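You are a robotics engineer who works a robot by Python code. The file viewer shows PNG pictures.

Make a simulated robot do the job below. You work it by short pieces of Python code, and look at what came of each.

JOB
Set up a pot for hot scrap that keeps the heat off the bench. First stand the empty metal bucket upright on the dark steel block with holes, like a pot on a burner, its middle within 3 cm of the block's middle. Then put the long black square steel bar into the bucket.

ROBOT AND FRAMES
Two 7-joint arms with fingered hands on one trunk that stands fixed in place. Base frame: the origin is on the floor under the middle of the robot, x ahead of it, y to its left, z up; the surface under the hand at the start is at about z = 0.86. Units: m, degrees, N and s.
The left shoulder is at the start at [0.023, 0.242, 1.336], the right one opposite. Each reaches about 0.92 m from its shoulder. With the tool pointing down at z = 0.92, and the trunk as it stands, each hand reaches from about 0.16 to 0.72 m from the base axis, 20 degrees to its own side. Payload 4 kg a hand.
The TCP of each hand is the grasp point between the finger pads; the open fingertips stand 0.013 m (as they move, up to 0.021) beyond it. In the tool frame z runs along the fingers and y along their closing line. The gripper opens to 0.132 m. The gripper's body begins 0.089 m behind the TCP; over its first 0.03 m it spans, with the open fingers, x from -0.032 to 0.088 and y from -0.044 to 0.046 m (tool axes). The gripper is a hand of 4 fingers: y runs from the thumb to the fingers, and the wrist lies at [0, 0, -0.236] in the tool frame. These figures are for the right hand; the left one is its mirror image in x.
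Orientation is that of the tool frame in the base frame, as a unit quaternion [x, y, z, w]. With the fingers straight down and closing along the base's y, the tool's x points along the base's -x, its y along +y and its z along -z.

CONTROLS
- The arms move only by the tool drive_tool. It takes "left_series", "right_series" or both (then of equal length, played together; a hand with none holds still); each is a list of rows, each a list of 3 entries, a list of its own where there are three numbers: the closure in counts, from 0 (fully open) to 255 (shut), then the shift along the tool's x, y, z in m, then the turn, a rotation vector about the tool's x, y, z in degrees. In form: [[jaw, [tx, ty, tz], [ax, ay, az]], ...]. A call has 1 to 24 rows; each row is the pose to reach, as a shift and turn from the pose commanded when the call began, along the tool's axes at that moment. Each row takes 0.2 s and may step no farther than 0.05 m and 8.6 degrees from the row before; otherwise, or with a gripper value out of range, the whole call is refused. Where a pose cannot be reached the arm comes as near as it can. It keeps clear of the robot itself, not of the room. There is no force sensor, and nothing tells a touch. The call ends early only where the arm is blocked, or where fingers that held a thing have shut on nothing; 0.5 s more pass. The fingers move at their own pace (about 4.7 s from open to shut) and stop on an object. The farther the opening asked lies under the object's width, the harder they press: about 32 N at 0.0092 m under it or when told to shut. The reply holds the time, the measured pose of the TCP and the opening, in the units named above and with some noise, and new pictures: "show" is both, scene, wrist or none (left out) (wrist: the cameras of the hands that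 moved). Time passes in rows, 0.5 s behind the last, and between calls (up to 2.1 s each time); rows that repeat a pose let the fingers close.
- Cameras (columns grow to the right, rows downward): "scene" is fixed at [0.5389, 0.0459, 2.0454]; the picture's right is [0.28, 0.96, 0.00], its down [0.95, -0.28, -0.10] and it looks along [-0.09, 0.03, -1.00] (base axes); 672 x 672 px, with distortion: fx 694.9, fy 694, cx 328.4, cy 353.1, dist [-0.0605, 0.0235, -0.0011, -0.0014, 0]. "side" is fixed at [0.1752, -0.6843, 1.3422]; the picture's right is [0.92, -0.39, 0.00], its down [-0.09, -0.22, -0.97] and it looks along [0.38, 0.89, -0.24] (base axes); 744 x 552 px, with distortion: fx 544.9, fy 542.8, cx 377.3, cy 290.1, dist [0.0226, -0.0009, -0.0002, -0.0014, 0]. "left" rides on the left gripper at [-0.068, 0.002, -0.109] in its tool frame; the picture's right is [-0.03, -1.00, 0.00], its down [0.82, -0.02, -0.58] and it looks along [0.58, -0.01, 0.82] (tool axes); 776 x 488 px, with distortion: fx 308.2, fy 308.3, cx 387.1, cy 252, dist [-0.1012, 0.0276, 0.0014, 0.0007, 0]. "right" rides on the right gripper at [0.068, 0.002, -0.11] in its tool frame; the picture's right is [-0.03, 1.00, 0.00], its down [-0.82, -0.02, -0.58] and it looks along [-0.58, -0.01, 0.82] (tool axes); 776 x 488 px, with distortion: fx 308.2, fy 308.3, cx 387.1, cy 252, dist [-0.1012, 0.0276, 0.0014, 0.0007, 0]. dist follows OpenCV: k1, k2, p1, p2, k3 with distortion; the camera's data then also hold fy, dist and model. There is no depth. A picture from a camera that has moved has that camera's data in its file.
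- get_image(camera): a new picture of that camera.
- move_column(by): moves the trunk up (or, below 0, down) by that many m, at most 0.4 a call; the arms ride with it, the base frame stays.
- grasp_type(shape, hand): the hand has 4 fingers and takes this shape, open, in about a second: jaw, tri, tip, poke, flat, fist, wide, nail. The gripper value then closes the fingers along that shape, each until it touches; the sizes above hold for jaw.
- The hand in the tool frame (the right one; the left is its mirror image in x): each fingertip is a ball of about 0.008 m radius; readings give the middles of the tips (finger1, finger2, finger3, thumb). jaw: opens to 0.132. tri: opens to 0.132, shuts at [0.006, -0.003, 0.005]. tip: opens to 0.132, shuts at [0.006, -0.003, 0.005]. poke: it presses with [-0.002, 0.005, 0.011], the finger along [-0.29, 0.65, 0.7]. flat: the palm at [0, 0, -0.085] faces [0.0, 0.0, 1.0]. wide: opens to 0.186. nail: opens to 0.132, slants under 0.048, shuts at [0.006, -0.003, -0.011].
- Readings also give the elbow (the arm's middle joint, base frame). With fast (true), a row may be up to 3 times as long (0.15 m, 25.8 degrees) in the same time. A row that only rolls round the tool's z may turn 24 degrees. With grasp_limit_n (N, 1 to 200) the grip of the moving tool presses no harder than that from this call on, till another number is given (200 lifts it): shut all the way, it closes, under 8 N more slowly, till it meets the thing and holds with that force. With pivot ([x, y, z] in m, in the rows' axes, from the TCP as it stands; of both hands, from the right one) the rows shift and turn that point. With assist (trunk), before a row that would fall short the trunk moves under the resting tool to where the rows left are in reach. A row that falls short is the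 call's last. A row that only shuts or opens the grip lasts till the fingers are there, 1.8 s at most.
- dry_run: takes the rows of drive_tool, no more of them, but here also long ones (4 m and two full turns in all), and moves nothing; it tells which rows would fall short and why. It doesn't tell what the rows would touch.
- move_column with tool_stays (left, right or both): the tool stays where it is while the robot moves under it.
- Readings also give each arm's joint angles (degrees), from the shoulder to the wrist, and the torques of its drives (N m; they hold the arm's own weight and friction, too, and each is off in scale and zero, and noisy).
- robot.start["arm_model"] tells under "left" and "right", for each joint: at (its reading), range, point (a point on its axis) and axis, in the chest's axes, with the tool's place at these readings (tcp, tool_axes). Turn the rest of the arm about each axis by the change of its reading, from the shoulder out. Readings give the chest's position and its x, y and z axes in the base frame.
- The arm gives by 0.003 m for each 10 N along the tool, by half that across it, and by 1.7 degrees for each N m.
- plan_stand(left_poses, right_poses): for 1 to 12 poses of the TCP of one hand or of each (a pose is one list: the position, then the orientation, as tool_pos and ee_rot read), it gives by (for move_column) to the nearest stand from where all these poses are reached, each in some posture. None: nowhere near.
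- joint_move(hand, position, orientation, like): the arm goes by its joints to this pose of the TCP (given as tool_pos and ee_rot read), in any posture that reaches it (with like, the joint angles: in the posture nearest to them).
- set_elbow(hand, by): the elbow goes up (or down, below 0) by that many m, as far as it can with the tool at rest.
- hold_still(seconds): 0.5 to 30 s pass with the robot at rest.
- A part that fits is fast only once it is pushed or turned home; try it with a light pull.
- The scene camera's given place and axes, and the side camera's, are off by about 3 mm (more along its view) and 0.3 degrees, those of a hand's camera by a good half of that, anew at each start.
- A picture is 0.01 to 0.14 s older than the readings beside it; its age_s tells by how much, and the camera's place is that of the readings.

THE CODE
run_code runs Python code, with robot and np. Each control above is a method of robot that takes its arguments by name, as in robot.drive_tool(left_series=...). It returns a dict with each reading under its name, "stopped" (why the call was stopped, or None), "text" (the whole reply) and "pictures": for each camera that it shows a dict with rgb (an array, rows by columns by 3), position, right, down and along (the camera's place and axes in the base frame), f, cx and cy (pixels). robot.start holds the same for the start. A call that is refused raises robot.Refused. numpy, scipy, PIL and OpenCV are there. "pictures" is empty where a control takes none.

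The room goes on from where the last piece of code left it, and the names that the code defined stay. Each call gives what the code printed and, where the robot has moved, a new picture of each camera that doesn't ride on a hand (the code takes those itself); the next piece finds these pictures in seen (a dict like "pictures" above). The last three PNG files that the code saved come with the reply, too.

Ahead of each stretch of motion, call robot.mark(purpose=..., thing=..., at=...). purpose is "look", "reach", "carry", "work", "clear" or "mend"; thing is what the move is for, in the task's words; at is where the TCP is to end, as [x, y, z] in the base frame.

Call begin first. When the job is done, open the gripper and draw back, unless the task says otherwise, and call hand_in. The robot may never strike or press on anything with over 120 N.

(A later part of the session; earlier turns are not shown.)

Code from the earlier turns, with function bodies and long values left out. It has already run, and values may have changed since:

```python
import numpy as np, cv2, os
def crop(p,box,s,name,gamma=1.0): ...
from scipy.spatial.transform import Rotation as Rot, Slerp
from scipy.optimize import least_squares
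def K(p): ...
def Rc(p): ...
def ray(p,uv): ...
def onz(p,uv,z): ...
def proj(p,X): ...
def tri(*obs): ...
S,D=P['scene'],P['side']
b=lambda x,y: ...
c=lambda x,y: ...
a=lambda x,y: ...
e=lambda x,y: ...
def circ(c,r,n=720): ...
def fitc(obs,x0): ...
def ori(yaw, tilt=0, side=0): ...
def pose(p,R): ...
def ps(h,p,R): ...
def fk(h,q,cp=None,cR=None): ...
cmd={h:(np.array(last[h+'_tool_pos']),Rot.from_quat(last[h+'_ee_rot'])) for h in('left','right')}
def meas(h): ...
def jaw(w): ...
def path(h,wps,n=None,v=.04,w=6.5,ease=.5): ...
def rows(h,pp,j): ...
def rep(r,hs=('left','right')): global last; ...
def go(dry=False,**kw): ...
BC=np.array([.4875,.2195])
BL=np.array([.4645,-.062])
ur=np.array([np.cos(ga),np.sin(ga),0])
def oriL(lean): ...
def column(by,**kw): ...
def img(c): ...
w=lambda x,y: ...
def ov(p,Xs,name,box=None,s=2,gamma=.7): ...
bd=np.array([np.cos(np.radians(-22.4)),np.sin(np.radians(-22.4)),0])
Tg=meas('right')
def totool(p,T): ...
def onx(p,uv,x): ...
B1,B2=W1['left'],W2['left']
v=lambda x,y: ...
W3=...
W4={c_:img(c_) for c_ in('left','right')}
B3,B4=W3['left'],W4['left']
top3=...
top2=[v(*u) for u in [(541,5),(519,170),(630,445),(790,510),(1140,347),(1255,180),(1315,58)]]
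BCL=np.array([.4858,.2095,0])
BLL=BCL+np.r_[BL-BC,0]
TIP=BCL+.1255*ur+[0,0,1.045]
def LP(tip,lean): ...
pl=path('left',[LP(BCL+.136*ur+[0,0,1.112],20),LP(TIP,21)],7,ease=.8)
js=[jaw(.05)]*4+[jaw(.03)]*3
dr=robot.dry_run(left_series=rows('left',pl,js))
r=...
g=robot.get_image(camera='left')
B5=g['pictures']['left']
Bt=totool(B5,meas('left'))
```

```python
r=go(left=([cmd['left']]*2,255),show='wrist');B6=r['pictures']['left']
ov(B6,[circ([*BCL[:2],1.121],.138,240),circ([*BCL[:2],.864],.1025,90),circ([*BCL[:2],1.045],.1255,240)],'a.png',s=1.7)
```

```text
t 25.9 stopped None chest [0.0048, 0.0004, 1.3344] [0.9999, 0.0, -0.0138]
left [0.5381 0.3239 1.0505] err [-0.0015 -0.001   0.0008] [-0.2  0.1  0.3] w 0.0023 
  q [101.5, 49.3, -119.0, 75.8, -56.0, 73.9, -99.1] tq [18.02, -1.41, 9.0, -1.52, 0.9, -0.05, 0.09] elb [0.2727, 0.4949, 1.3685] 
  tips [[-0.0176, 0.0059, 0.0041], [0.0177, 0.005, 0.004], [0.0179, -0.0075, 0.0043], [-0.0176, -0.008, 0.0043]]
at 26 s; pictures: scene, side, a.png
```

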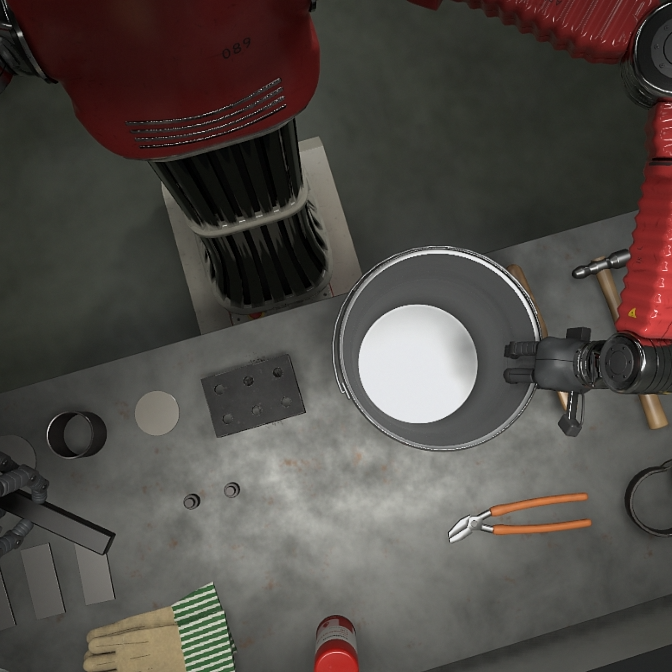

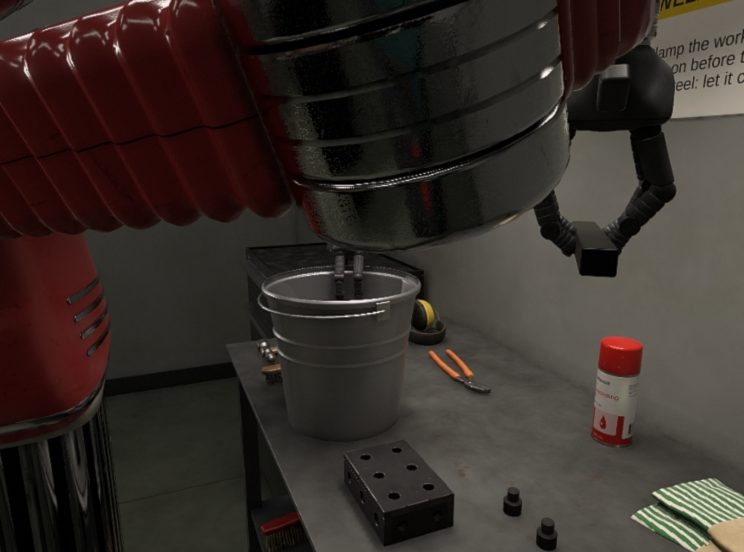

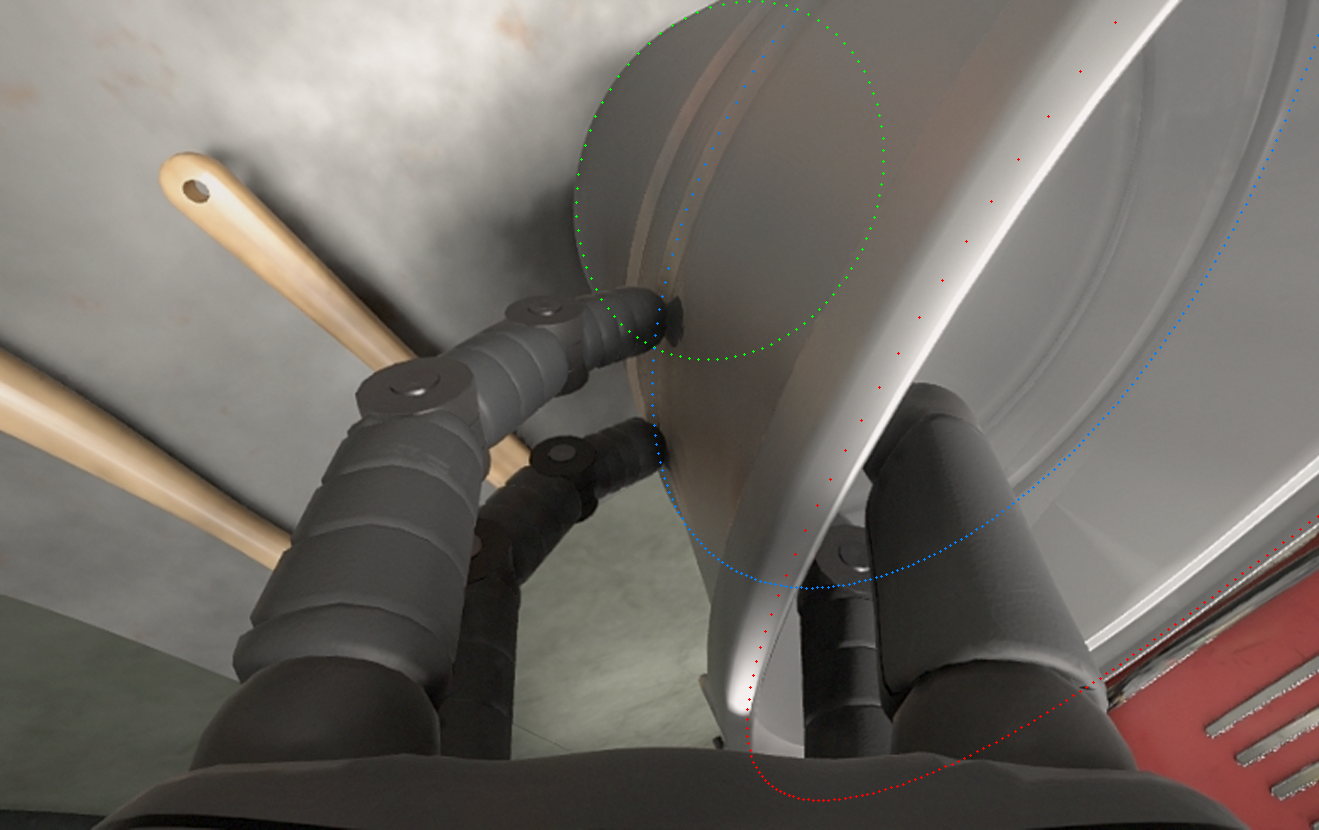

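```python
TL0=meas('left')
DEST=TIP+(BLL-BCL)+[0,0,.05]
robot.mark(purpose='carry',thing='empty metal bucket',at=LP(DEST,25)[0].tolist())
pl=path('left',[LP(TIP+[0,0,.008],24),LP(TIP+[0,0,.032],25.5)],6,ease=.9)
r=go(left=(pl,255),show='wrist');B7=r['pictures']['left']
ov(B7,[circ([*BCL[:2],1.121+.032],.138,240),circ([*BCL[:2],.864+.032],.1025,90),circ([*BCL[:2],1.045+.032],.1255,240)],'a.png',s=1.7)
```

```text
t 27.6 stopped None chest [0.0066, 0.0004, 1.3353] [0.9999, 0.0, -0.0145]
left [0.5398 0.3252 1.0825] err [0.0001 0.     0.001 ] [-0.8  0.1  0.3] w 0.0021 
  q [103.5, 49.3, -118.3, 72.9, -51.2, 78.7, -101.3] tq [20.46, -1.55, 11.17, -0.7, 2.89, 0.78, 0.02] elb [0.2696, 0.494, 1.3797] 
  tips [[-0.0186, 0.0061, 0.0045], [0.0188, 0.0064, 0.004], [0.0179, -0.0075, 0.0043], [-0.0182, -0.0093, 0.005]]
at 28 s; pictures: scene, side, a.png
```

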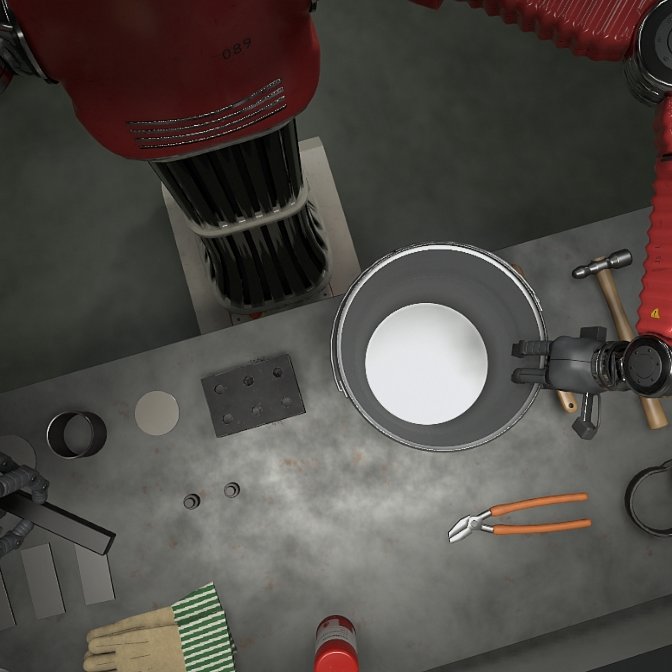

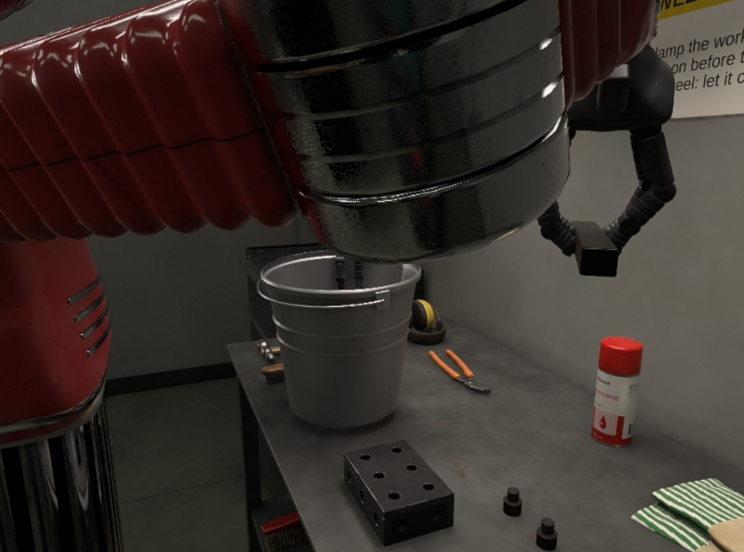

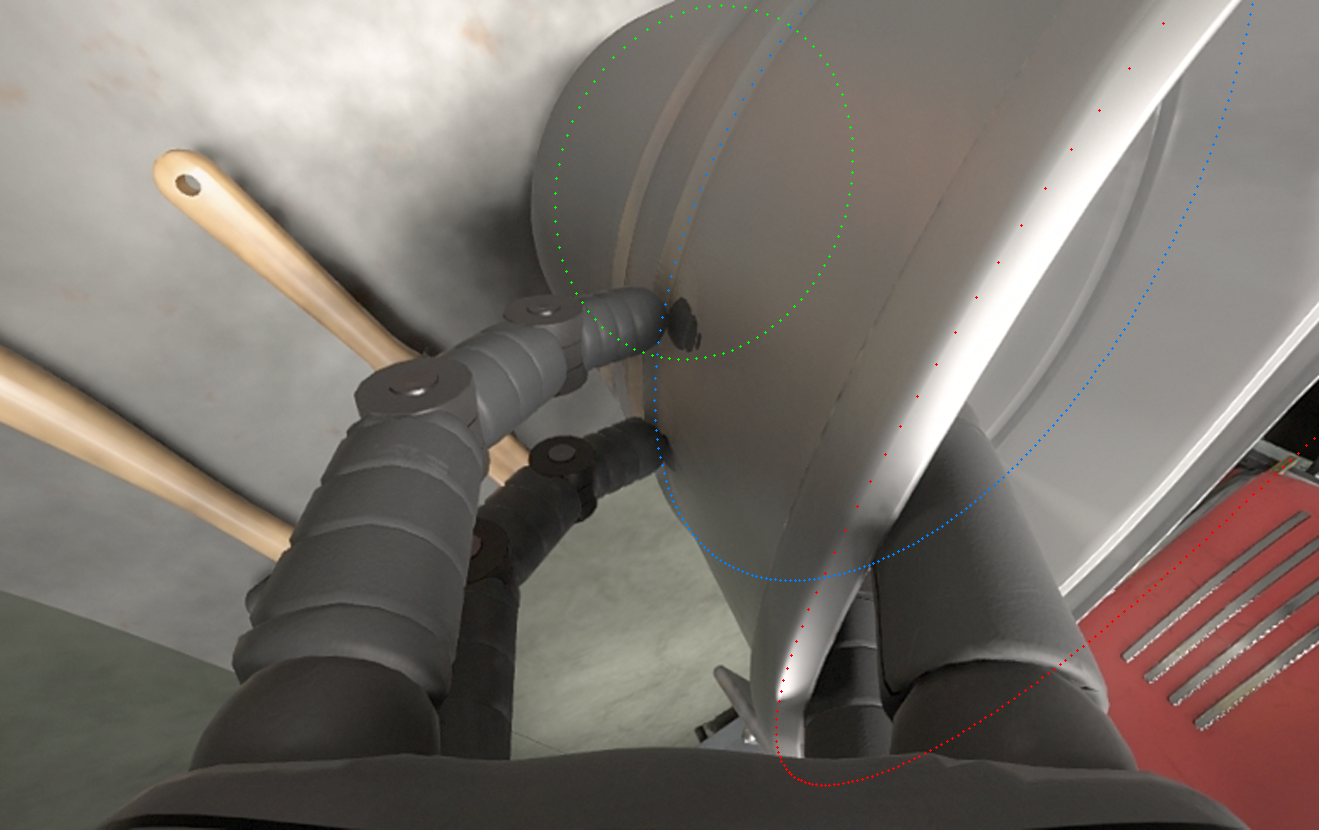

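```python
def floorpts(p,seed,thr=165):
    g=p['rgb'].mean(2);m=(g>thr).astype(np.uint8);m=cv2.morphologyEx(m,cv2.MORPH_OPEN,np.ones((5,5),np.uint8))
    n,lab=cv2.connectedComponents(m);k=lab[seed[1],seed[0]]
    cs,_=cv2.findContours((lab==k).astype(np.uint8),cv2.RETR_EXTERNAL,cv2.CHAIN_APPROX_NONE);return cs[0][::4,0].astype(float)
def cfit(p,us,z):
    X=np.array([onz(p,u,z) for u in us]);s=least_squares(lambda x:np.linalg.norm(X[:,:2]-x[:2],axis=1)-x[2],[*X.mean(0)[:2],.1],loss='soft_l1',f_scale=.001);return s.x.round(4),np.abs(s.fun).max().round(4)
f0=floorpts(S,(418,363));f1=floorpts(seen['scene'],(426,363))
print(cfit(S,f0,.86))
for z in(.875,.885,.892):print(z,cfit(seen['scene'],f1,z))
tang=np.cross([0,0,1],ur)
def bmodel(shift,tilt,base=BC,dz=-.003):
    piv=np.r_[base,0]+.1255*ur+[0,0,1.045+dz];Rt=Rot.from_rotvec(-tang*np.radians(tilt))
    return [Rt.apply(circ([*base,z+dz],rr,100)-piv)+piv+shift for z,rr in((1.121,.1385),(.862,.1035))]
M=bmodel([0.0005,0.001,.032],3.6);print(M[1].mean(0),M[1][:,2].min())
ov(seen['scene'],M,'a.png',(310,220,590,480),4,1);ov(seen['side'],M,'b.png',(245,235,435,450),5)
```

```text
(array([0.4884, 0.2201, 0.1014]), np.float64(0.0012))
0.875 (array([0.493 , 0.2317, 0.1028]), np.float64(0.0115))
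0.885 (array([0.4934, 0.2301, 0.1019]), np.float64(0.0114))
0.892 (array([0.4936, 0.229 , 0.1013]), np.float64(0.0114))
[0.49399546 0.23113774 0.88350836] 0.876983920225378
at 28 s; pictures: a.png, b.png
```

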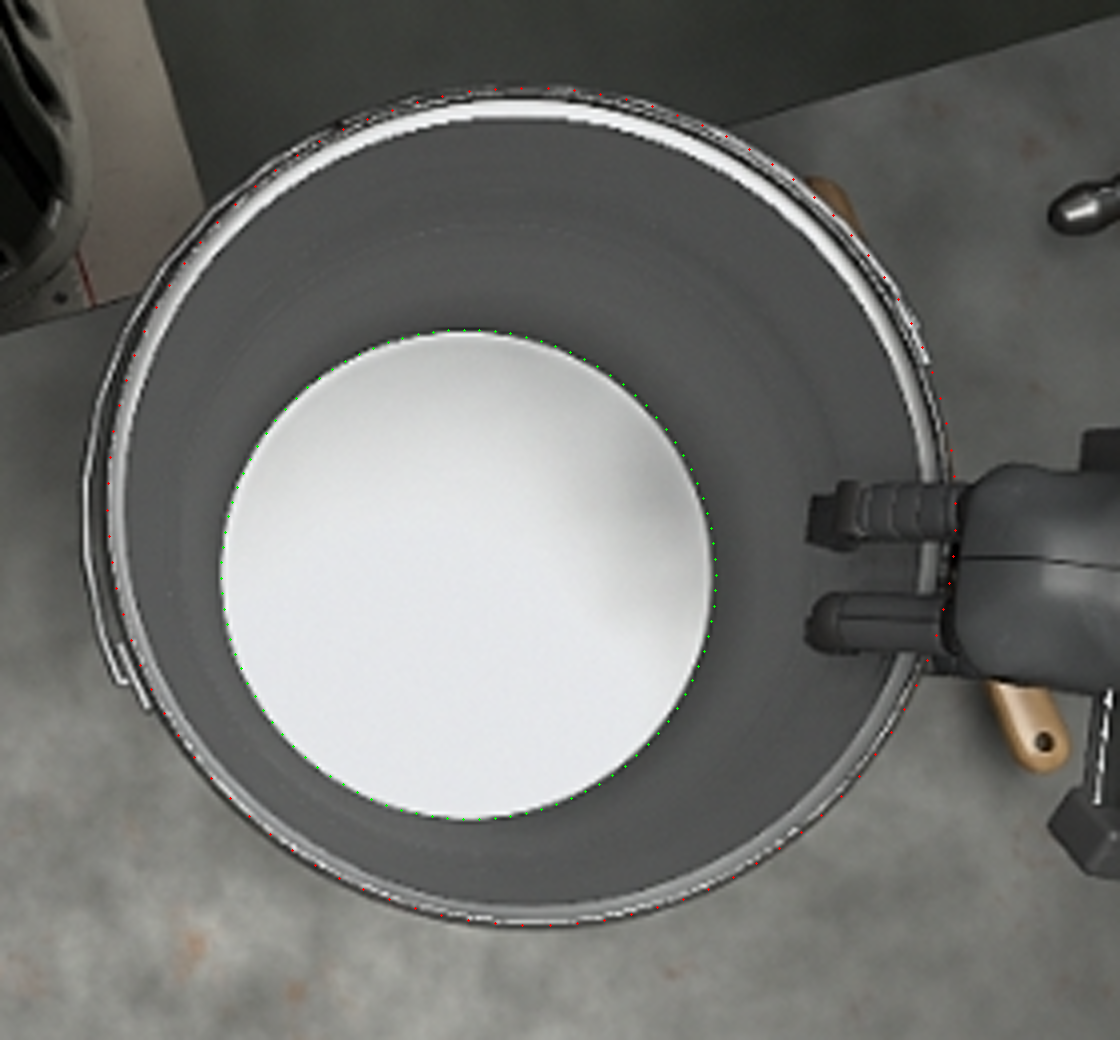

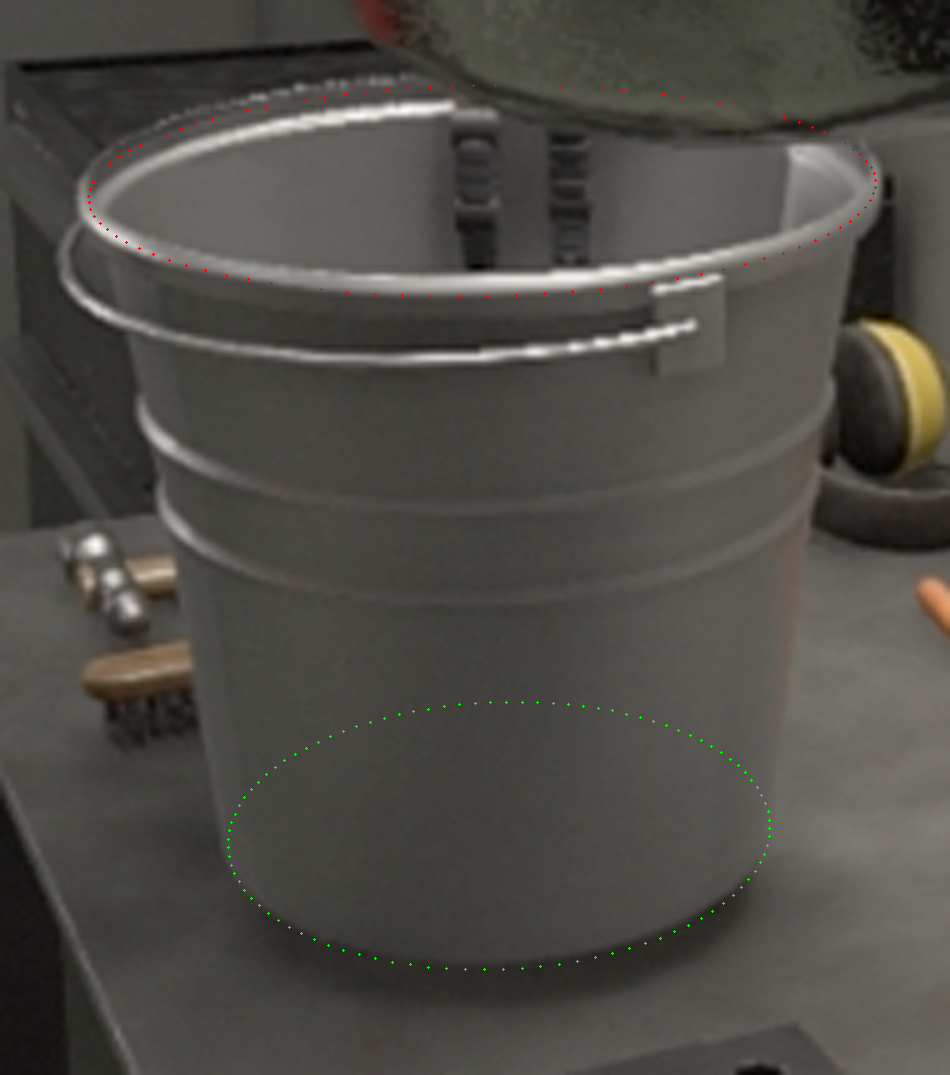

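```python
dlt=BLL-BCL
pl=path('left',[LP(TIP+.08*dlt+[0,0,.072],28.7),LP(TIP+.4*dlt+[0,0,.084],28.7),LP(TIP+dlt+[0,0,.07],28.7)],16,ease=.9)
dr=robot.dry_run(left_series=rows('left',pl,255));print(dr['text'])
if 'every row is in reach' in dr['text']:
    robot.mark(purpose='carry',thing='empty metal bucket',at=LP(DEST,28.7)[0].tolist())
    r=go(left=(pl,255),show='both');B8=r['pictures']['left'];print(r['pictures'].keys())
    ov(B8,[circ([*BLL[:2],1.121+.07],.138,240),circ([*BLL[:2],.864+.07],.1025,90),circ([*BLL[:2],1.045+.07],.1255,240)],'c.png',s=1.5)
    M=bmodel([0.0005,0.001,.07],0,BL)
    blk=np.array([[BL[0]+sx*.05,BL[1]+sy*.075,.906] for sx in np.linspace(-1,1,9) for sy in np.linspace(-1,1,13) if abs(sx)==1 or abs(sy)==1])
    ov(img('scene'),M+[blk],'a.png',(110,250,400,520),4,1);ov(img('side'),M+[blk],'b.png',(270,240,530,552),4)
```

```text
every row is in reach
left fingertips at the last pose, as now bent (base frame): [[0.534, 0.039, 1.113], [0.501, 0.054, 1.115], [0.496, 0.042, 1.12], [0.528, 0.026, 1.121]]
t 32.2 stopped None chest [0.0063, -0.0008, 1.3343] [0.9999, 0.0, -0.0146]
left [0.5157 0.0417 1.1212] err [-0.0012 -0.0022  0.0018] [ 0.1  0.1 -0. ] w 0.0018 
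  q [107.2, 26.4, -116.5, 84.0, -43.7, 62.7, -74.6] tq [22.3, 0.62, 12.4, -1.97, 2.89, -0.62, 0.16] elb [0.3416, 0.3769, 1.4137] 
  tips [[-0.0186, 0.0061, 0.0045], [0.0188, 0.0064, 0.004], [0.0179, -0.0075, 0.0043], [-0.0182, -0.0093, 0.005]]
dict_keys(['scene', 'left'])
at 32 s; pictures: scene, side, c.png, a.png, b.png
```

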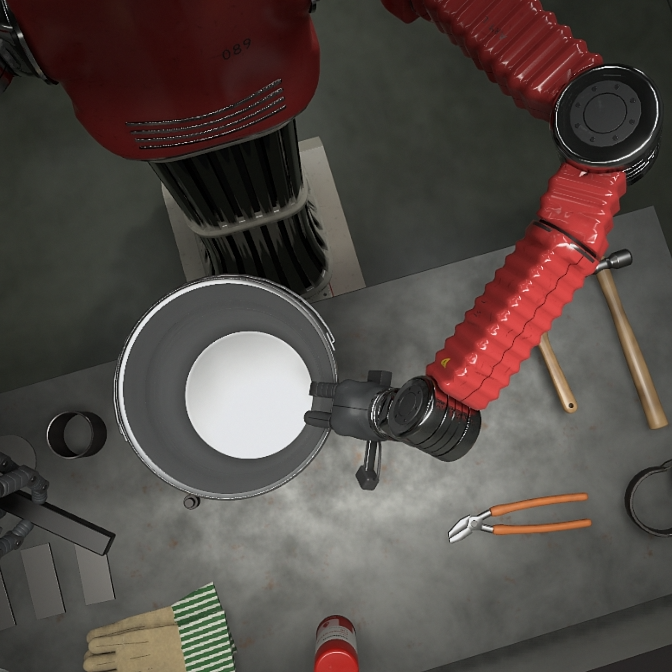

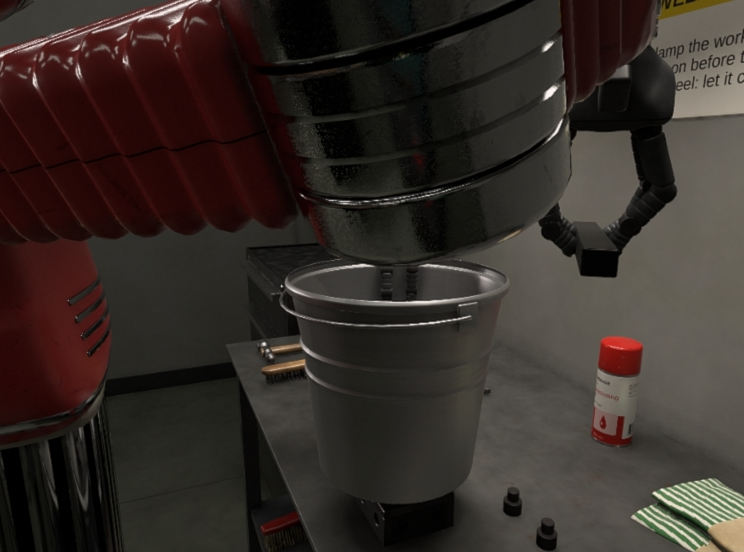

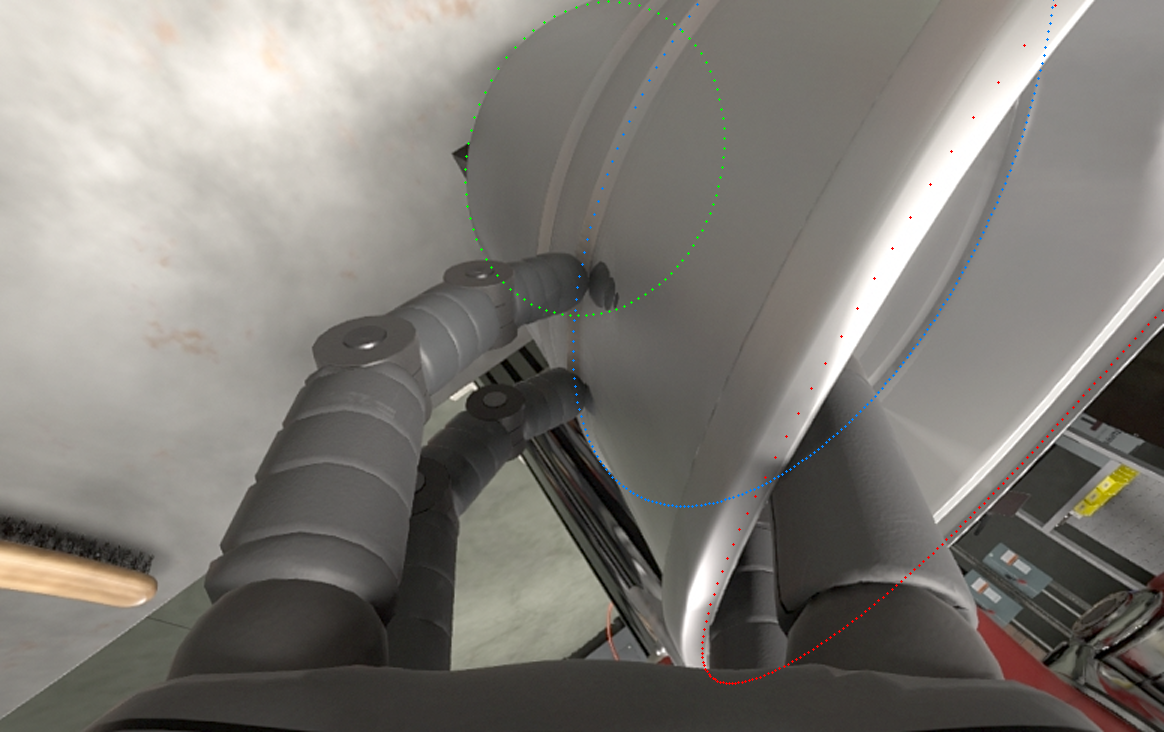

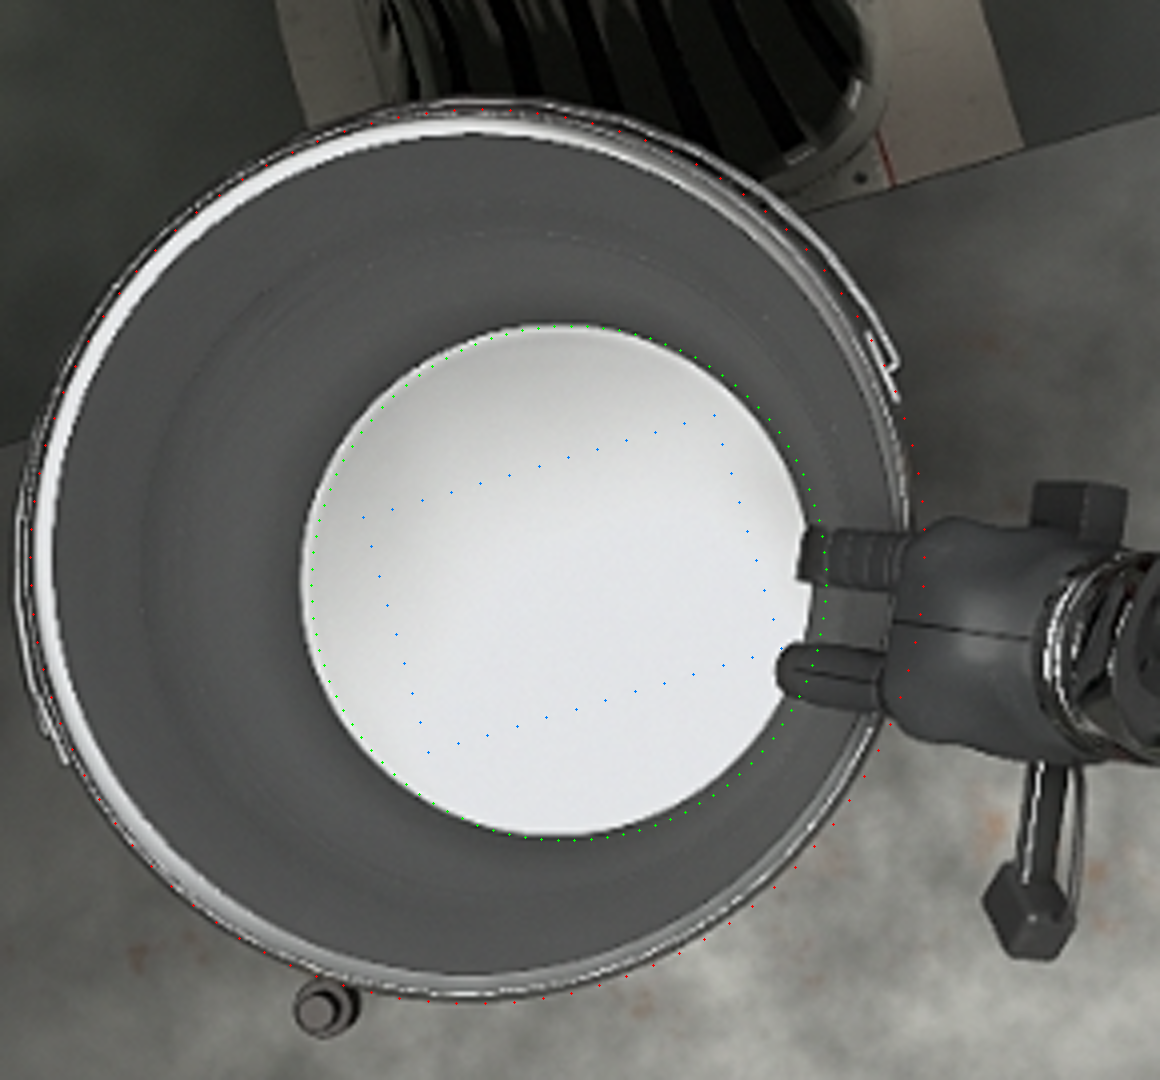

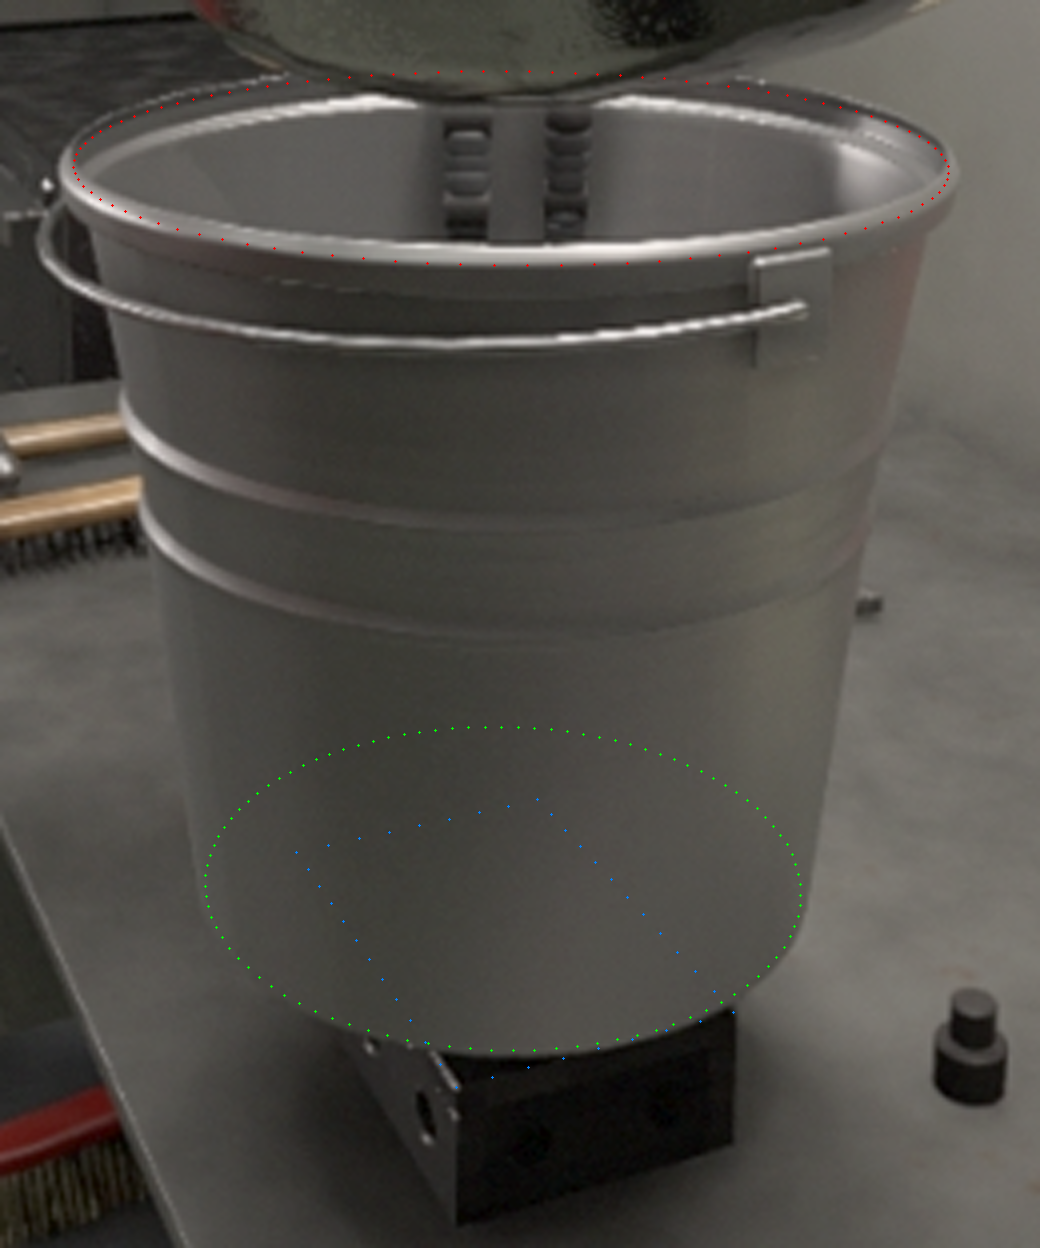

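```python
print(cfit(seen['scene'],floorpts(seen['scene'],(250,395)),.931))
SET=TIP+dlt+[0,.003,.0485]
pl=path('left',[LP(SET+[0,0,.001],28.5)],5,ease=.9)+[LP(SET,26.5),LP(SET,24.5)]
robot.mark(purpose='carry',thing='empty metal bucket',at=pl[-1][0].tolist())
r=go(left=(pl,255),show='both');B9=r['pictures']['left']
ov(B9,[circ([*BLL[:2],1.121+.05],.138,240),circ([*BLL[:2],.864+.05],.1025,90),circ([*BLL[:2],1.045+.05],.1255,240)],'c.png',s=1.5)
M=bmodel([0.0005,0.001,.05],0,BL)
sc=r['pictures']['scene'];print(cfit(sc,floorpts(sc,(250,395)),.91))
ov(sc,M+[blk],'a.png',(110,250,400,520),3,1);ov(img('side'),M+[blk],'b.png',(270,240,530,552),3)
```

```text
(array([ 0.4625, -0.0655,  0.1013]), np.float64(0.0068))
t 34.5 stopped None chest [0.0059, -0.0007, 1.3348] [0.9999, 0.0, -0.0142]
left [0.5156 0.0463 1.1009] err [-0.0011 -0.0003  0.0029] [1.7 0.3 0.2] w 0.0018 
  q [106.9, 25.4, -118.5, 84.6, -46.0, 60.9, -73.7] tq [20.42, 0.56, 10.35, -1.38, 1.73, -0.39, 0.15] elb [0.3468, 0.3694, 1.4135] 
  tips [[-0.0186, 0.0061, 0.0045], [0.0188, 0.0064, 0.004], [0.0179, -0.0075, 0.0043], [-0.0184, -0.009, 0.0049]]
(array([ 0.4642, -0.0598,  0.1013]), np.float64(0.0121))
at 35 s; pictures: scene, side, c.png, a.png, b.png
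```

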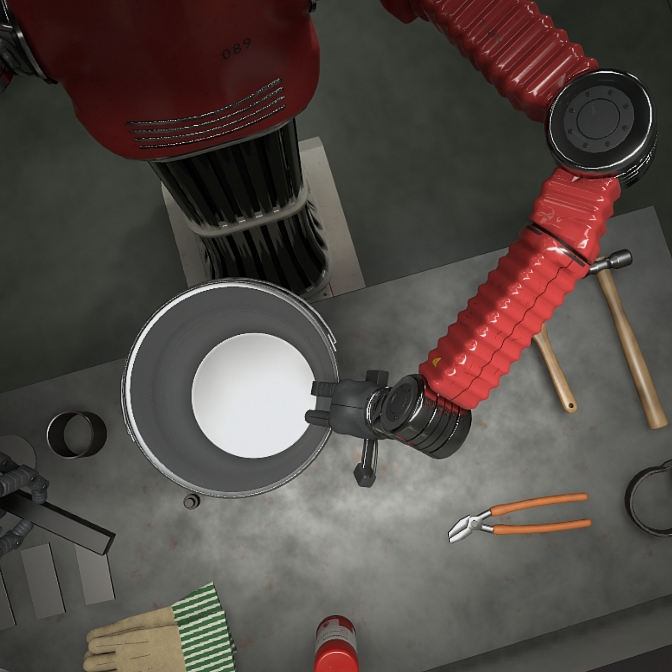

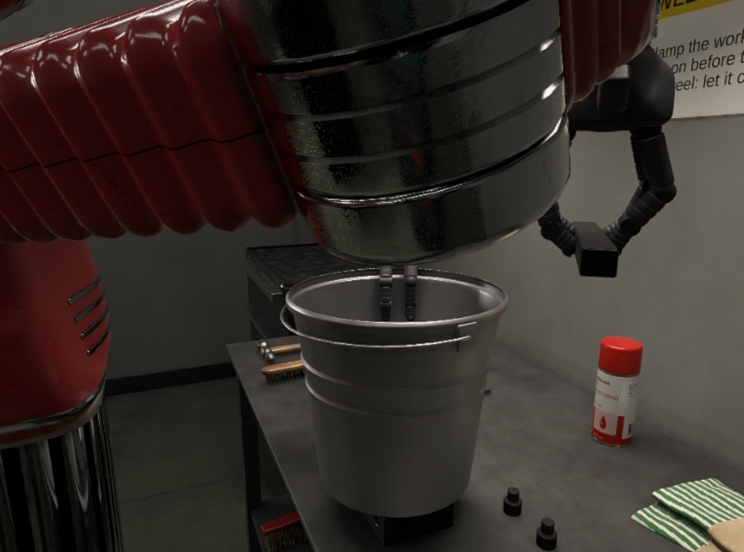

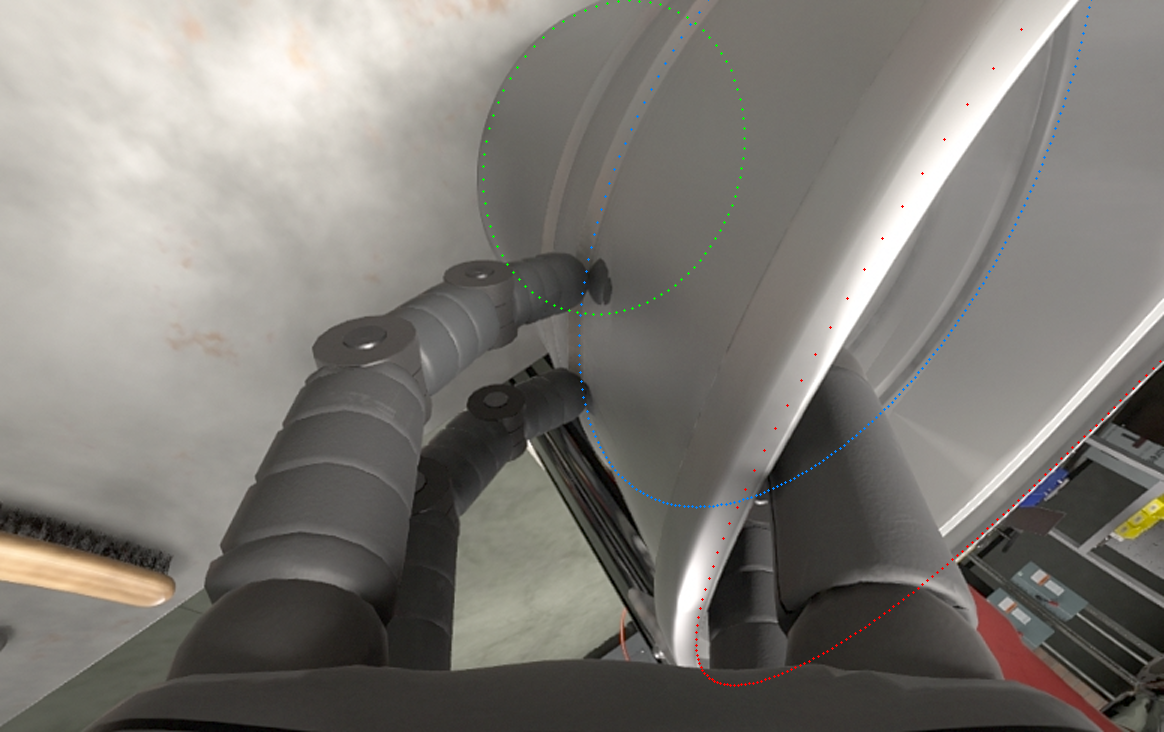

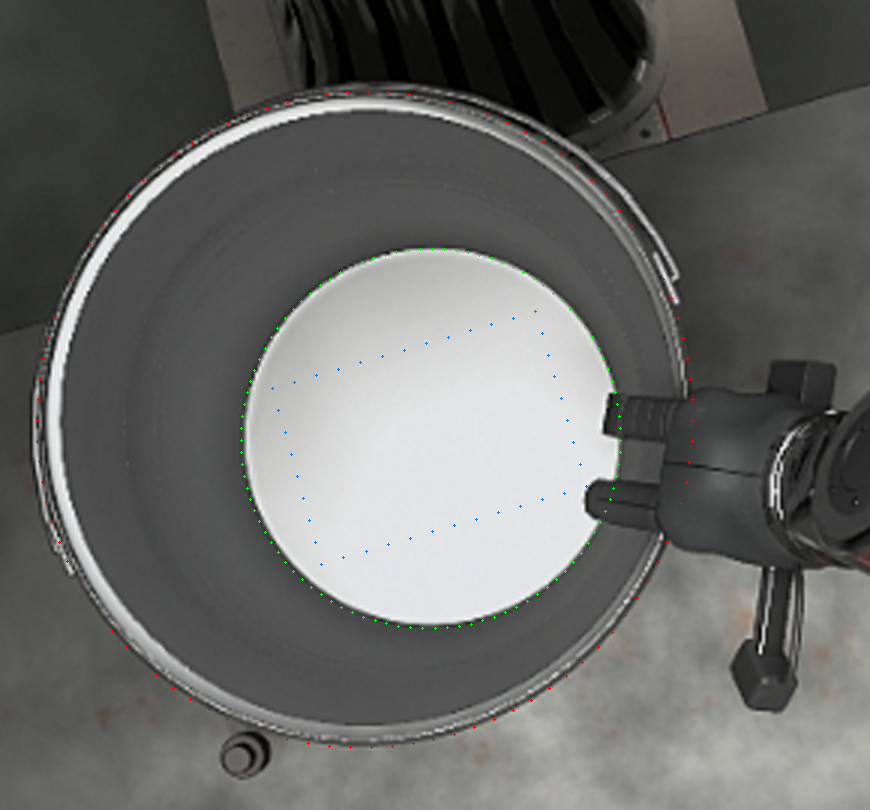

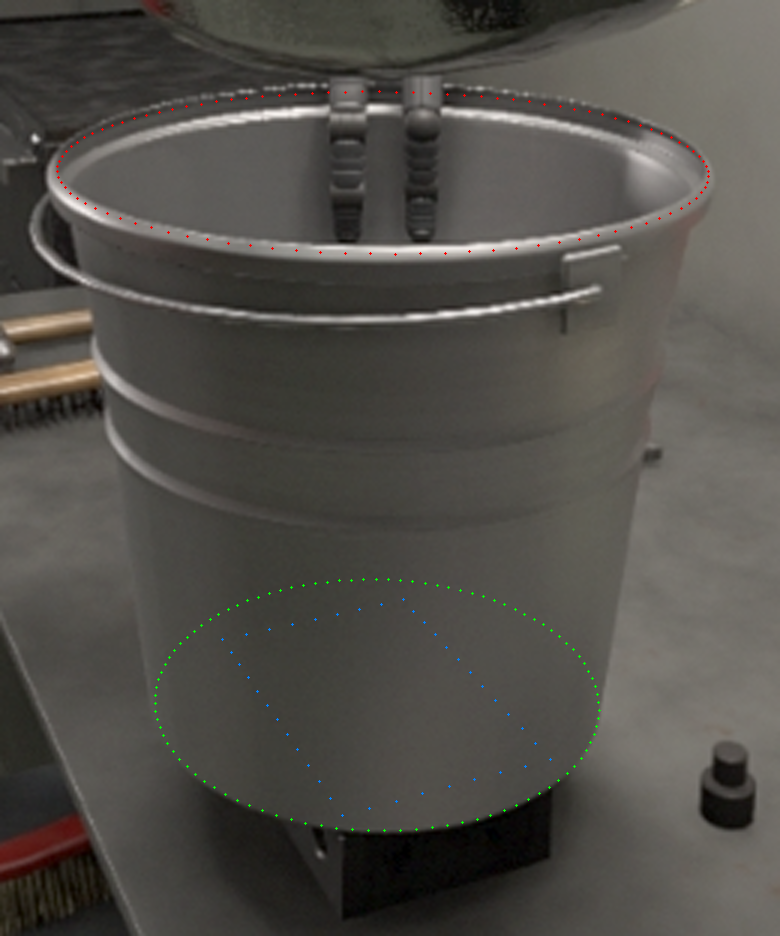

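```python
LAWAY=np.array([.47,.33,1.27])
robot.mark(purpose='clear',thing='empty metal bucket',at=LAWAY.tolist())
pl=[LP(SET+[0,0,-.001],24)]*2
r=go(left=(pl,jaw(.06)),show='both');B9=r['pictures']['left']
crop(B9,(0,0,776,488),1.5,'a.png',.7)
sc=r['pictures']['scene'];print(cfit(sc,floorpts(sc,(250,395)),.91))
```

```text
t 36.2 stopped None chest [0.0049, -0.0005, 1.3347] [0.9999, 0.0, -0.0139]
left [0.5156 0.0452 1.0998] err [-0.0011 -0.0014  0.0027] [ 0.  -0.  -0.1] w 0.0574 
  q [106.1, 25.3, -116.9, 85.0, -49.7, 61.7, -70.8] tq [17.88, -0.4, 8.4, -1.28, 0.58, -0.08, 0.04] elb [0.3452, 0.3686, 1.4124] 
  tips [[-0.018, 0.0361, 0.0051], [0.0182, 0.0352, 0.0047], [0.0187, -0.0346, 0.006], [-0.0186, -0.0363, 0.0058]]
(array([ 0.4642, -0.0607,  0.1008]), np.float64(0.0314))
at 36 s; pictures: scene, side, a.png
```

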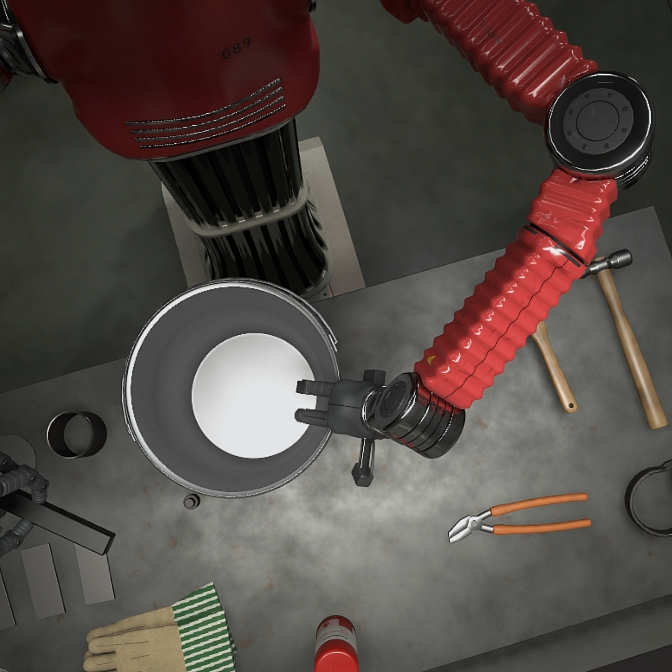

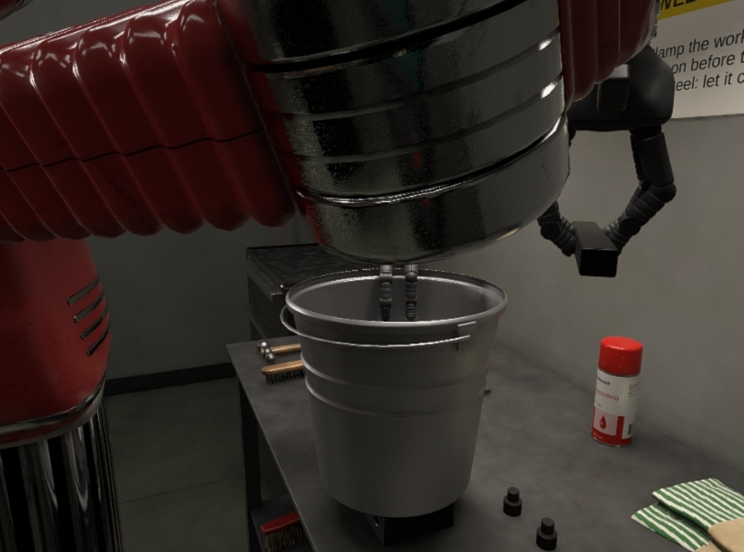

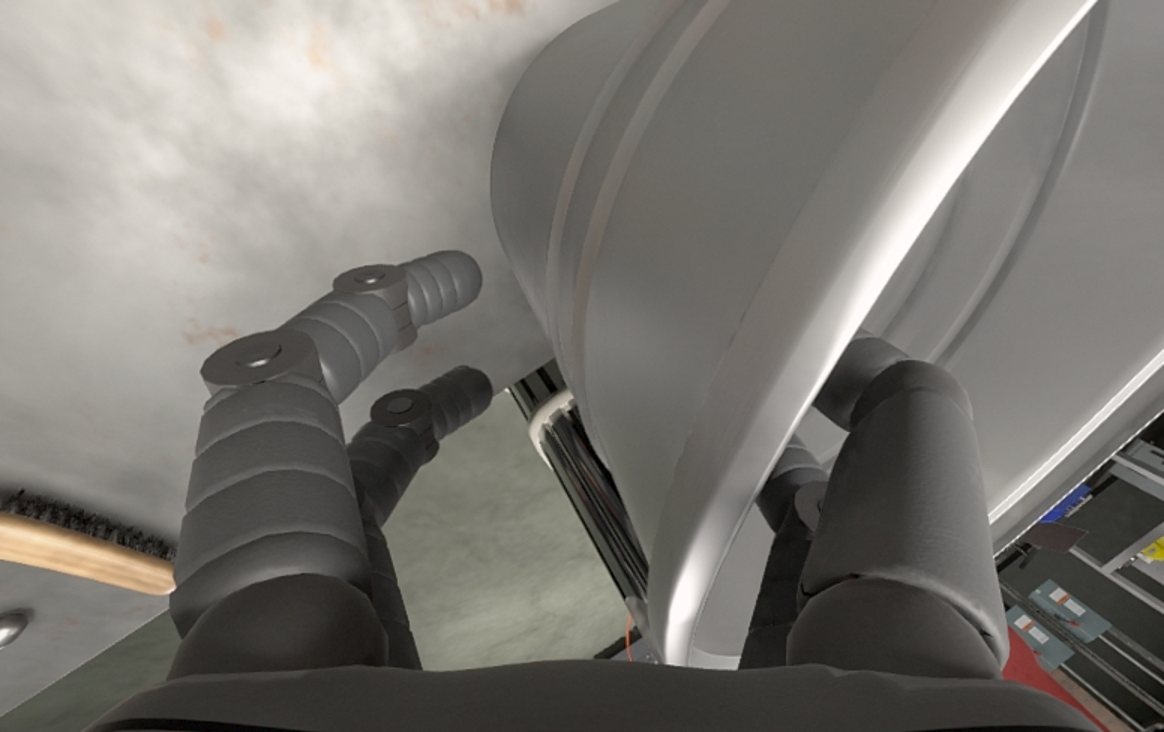

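```python
bn=np.cross([0,0,1],bd);bc_=np.array([.7262,-.0685,.871])
BARW=np.array([bc_+i*.11*bd+j*.0112*bn+[0,0,k*.011] for i in(-1,1) for j in(-1,1) for k in(-1,1)])
BART=Tg[1].inv().apply(BARW-Tg[0])
BR=np.array([.4595,-.068,0]);ZF=.913
def wall(z): return .1015+.115*(z-ZF)
def gaps(p,R):
    X=R.apply(BART)+p;g=wall(X[:,2])-np.linalg.norm(X[:,:2]-BR[:2],axis=1);return round(g[:4].min(),4),round(g[4:].min(),4),round(X[:,2].min()-ZF,4)
def place(yaw,th,bias=0):
    R=ori(yaw,10-th);u=np.array([np.cos(np.radians(yaw)),np.sin(np.radians(yaw)),0]);z=ZF-R.apply(BART)[:,2].min()
    ss=np.linspace(-.03,.03,121);s=ss[np.argmax([min(gaps(BR+s*u+[0,0,z],R)[:2]) for s in ss])]+bias
    return BR+s*u+[0,0,z],R
for th in(22,24,26,28,30):
    p,R=place(55,th);wr=p+R.apply([0,0,-.236]);print(th,p.round(4),gaps(p,R),'wrist r,z',np.linalg.norm(wr[:2]-BR[:2]).round(3),wr[2].round(3))
pF,RF=place(55,27)
LAWAY=np.array([.54,.25,1.27])
pl=path('left',[LP(SET+.014*ur+[0,0,.075],24),LP(SET+.026*ur+[0,0,.118],24),(LAWAY,oriL(24))],12,ease=.8)
pl=pl+[pl[-1]]*4
pr=[cmd['right']]*5+path('right',[([pF[0],pF[1],1.265],RF)],11,ease=.9)
jl=[jaw(.06)]*5+[0]*11
dr=robot.dry_run(left_series=rows('left',pl,jl),right_series=rows('right',pr,255));print(dr['text'])
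if 'every row is in reach' in dr['text']:
    robot.mark(purpose='carry',thing='long black square steel bar',at=pF.tolist())
    r=go(left=(pl,jl),right=(pr,255),show='both');W5=r['pictures']
    print(cfit(W5['scene'],floorpts(W5['scene'],(280,380)),.91))
    ov(W5['right'],[circ([*BR[:2],1.171],.138,240),circ([*BR[:2],.914],.1022,90)],'a.png',s=1.7)
    crop(W5['left'],(0,0,776,488),1.5,'b.png',.7)
```

```text
22 [ 0.4575 -0.0709  0.9714] (np.float64(0.0007), np.float64(0.0004), np.float64(0.0)) wrist r,z 0.046 1.202
24 [ 0.4572 -0.0713  0.9748] (np.float64(0.0019), np.float64(0.0022), np.float64(0.0)) wrist r,z 0.053 1.204
26 [ 0.4572 -0.0713  0.9781] (np.float64(0.0037), np.float64(0.0037), np.float64(0.0)) wrist r,z 0.061 1.205
28 [ 0.4572 -0.0713  0.9813] (np.float64(0.0056), np.float64(0.0053), np.float64(0.0)) wrist r,z 0.069 1.206
30 [ 0.4569 -0.0717  0.9845] (np.float64(0.0071), np.float64(0.0075), np.float64(0.0)) wrist r,z 0.076 1.206
every row is in reach
left fingertips at the last pose, as now bent (base frame): [[0.569, 0.27, 1.252], [0.536, 0.285, 1.252], [0.508, 0.225, 1.281], [0.541, 0.209, 1.282]]
right fingertips at the last pose, as now bent (base frame): [[0.431, -0.077, 1.267], [0.451, -0.049, 1.256], [0.478, -0.067, 1.256], [0.458, -0.095, 1.268]]
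t 40.0 stopped None chest [0.0045, -0.0001, 1.3348] [0.9999, 0.0, -0.0135]
left [0.5395 0.2494 1.2715] err [-0.0005 -0.0006  0.0015] [ 0.  -0.  -0.1] w 0.1319 
  q [119.5, 42.3, -113.4, 73.1, -45.1, 92.0, -87.0] tq [16.3, -2.82, 7.34, -1.63, 0.62, 0.04, 0.1] elb [0.2748, 0.459, 1.4596] 
  tips [[-0.018, 0.0732, 0.0057], [0.0179, 0.0742, 0.0044], [0.0186, -0.0745, 0.0045], [-0.0175, -0.0743, 0.0057]]
right [ 0.4557 -0.0717  1.2667] err [-0.0015 -0.0004  0.0017] [-0.   0.1  0.2] w 0.0195 
  q [119.5, 14.4, -104.5, 84.3, -58.5, 103.5, 101.0] tq [22.82, 1.89, 10.31, -3.9, 0.15, 0.71, 0.0] elb [0.3344, -0.2996, 1.497] 
  tips [[0.018, 0.0173, 0.0046], [-0.0173, 0.017, 0.0053], [-0.0177, -0.0162, 0.0054], [0.0176, -0.0167, 0.004]]
(array([0.3753, 0.1099, 0.6327]), np.float64(0.1855))
at 40 s; pictures: scene, side, a.png, b.png
```

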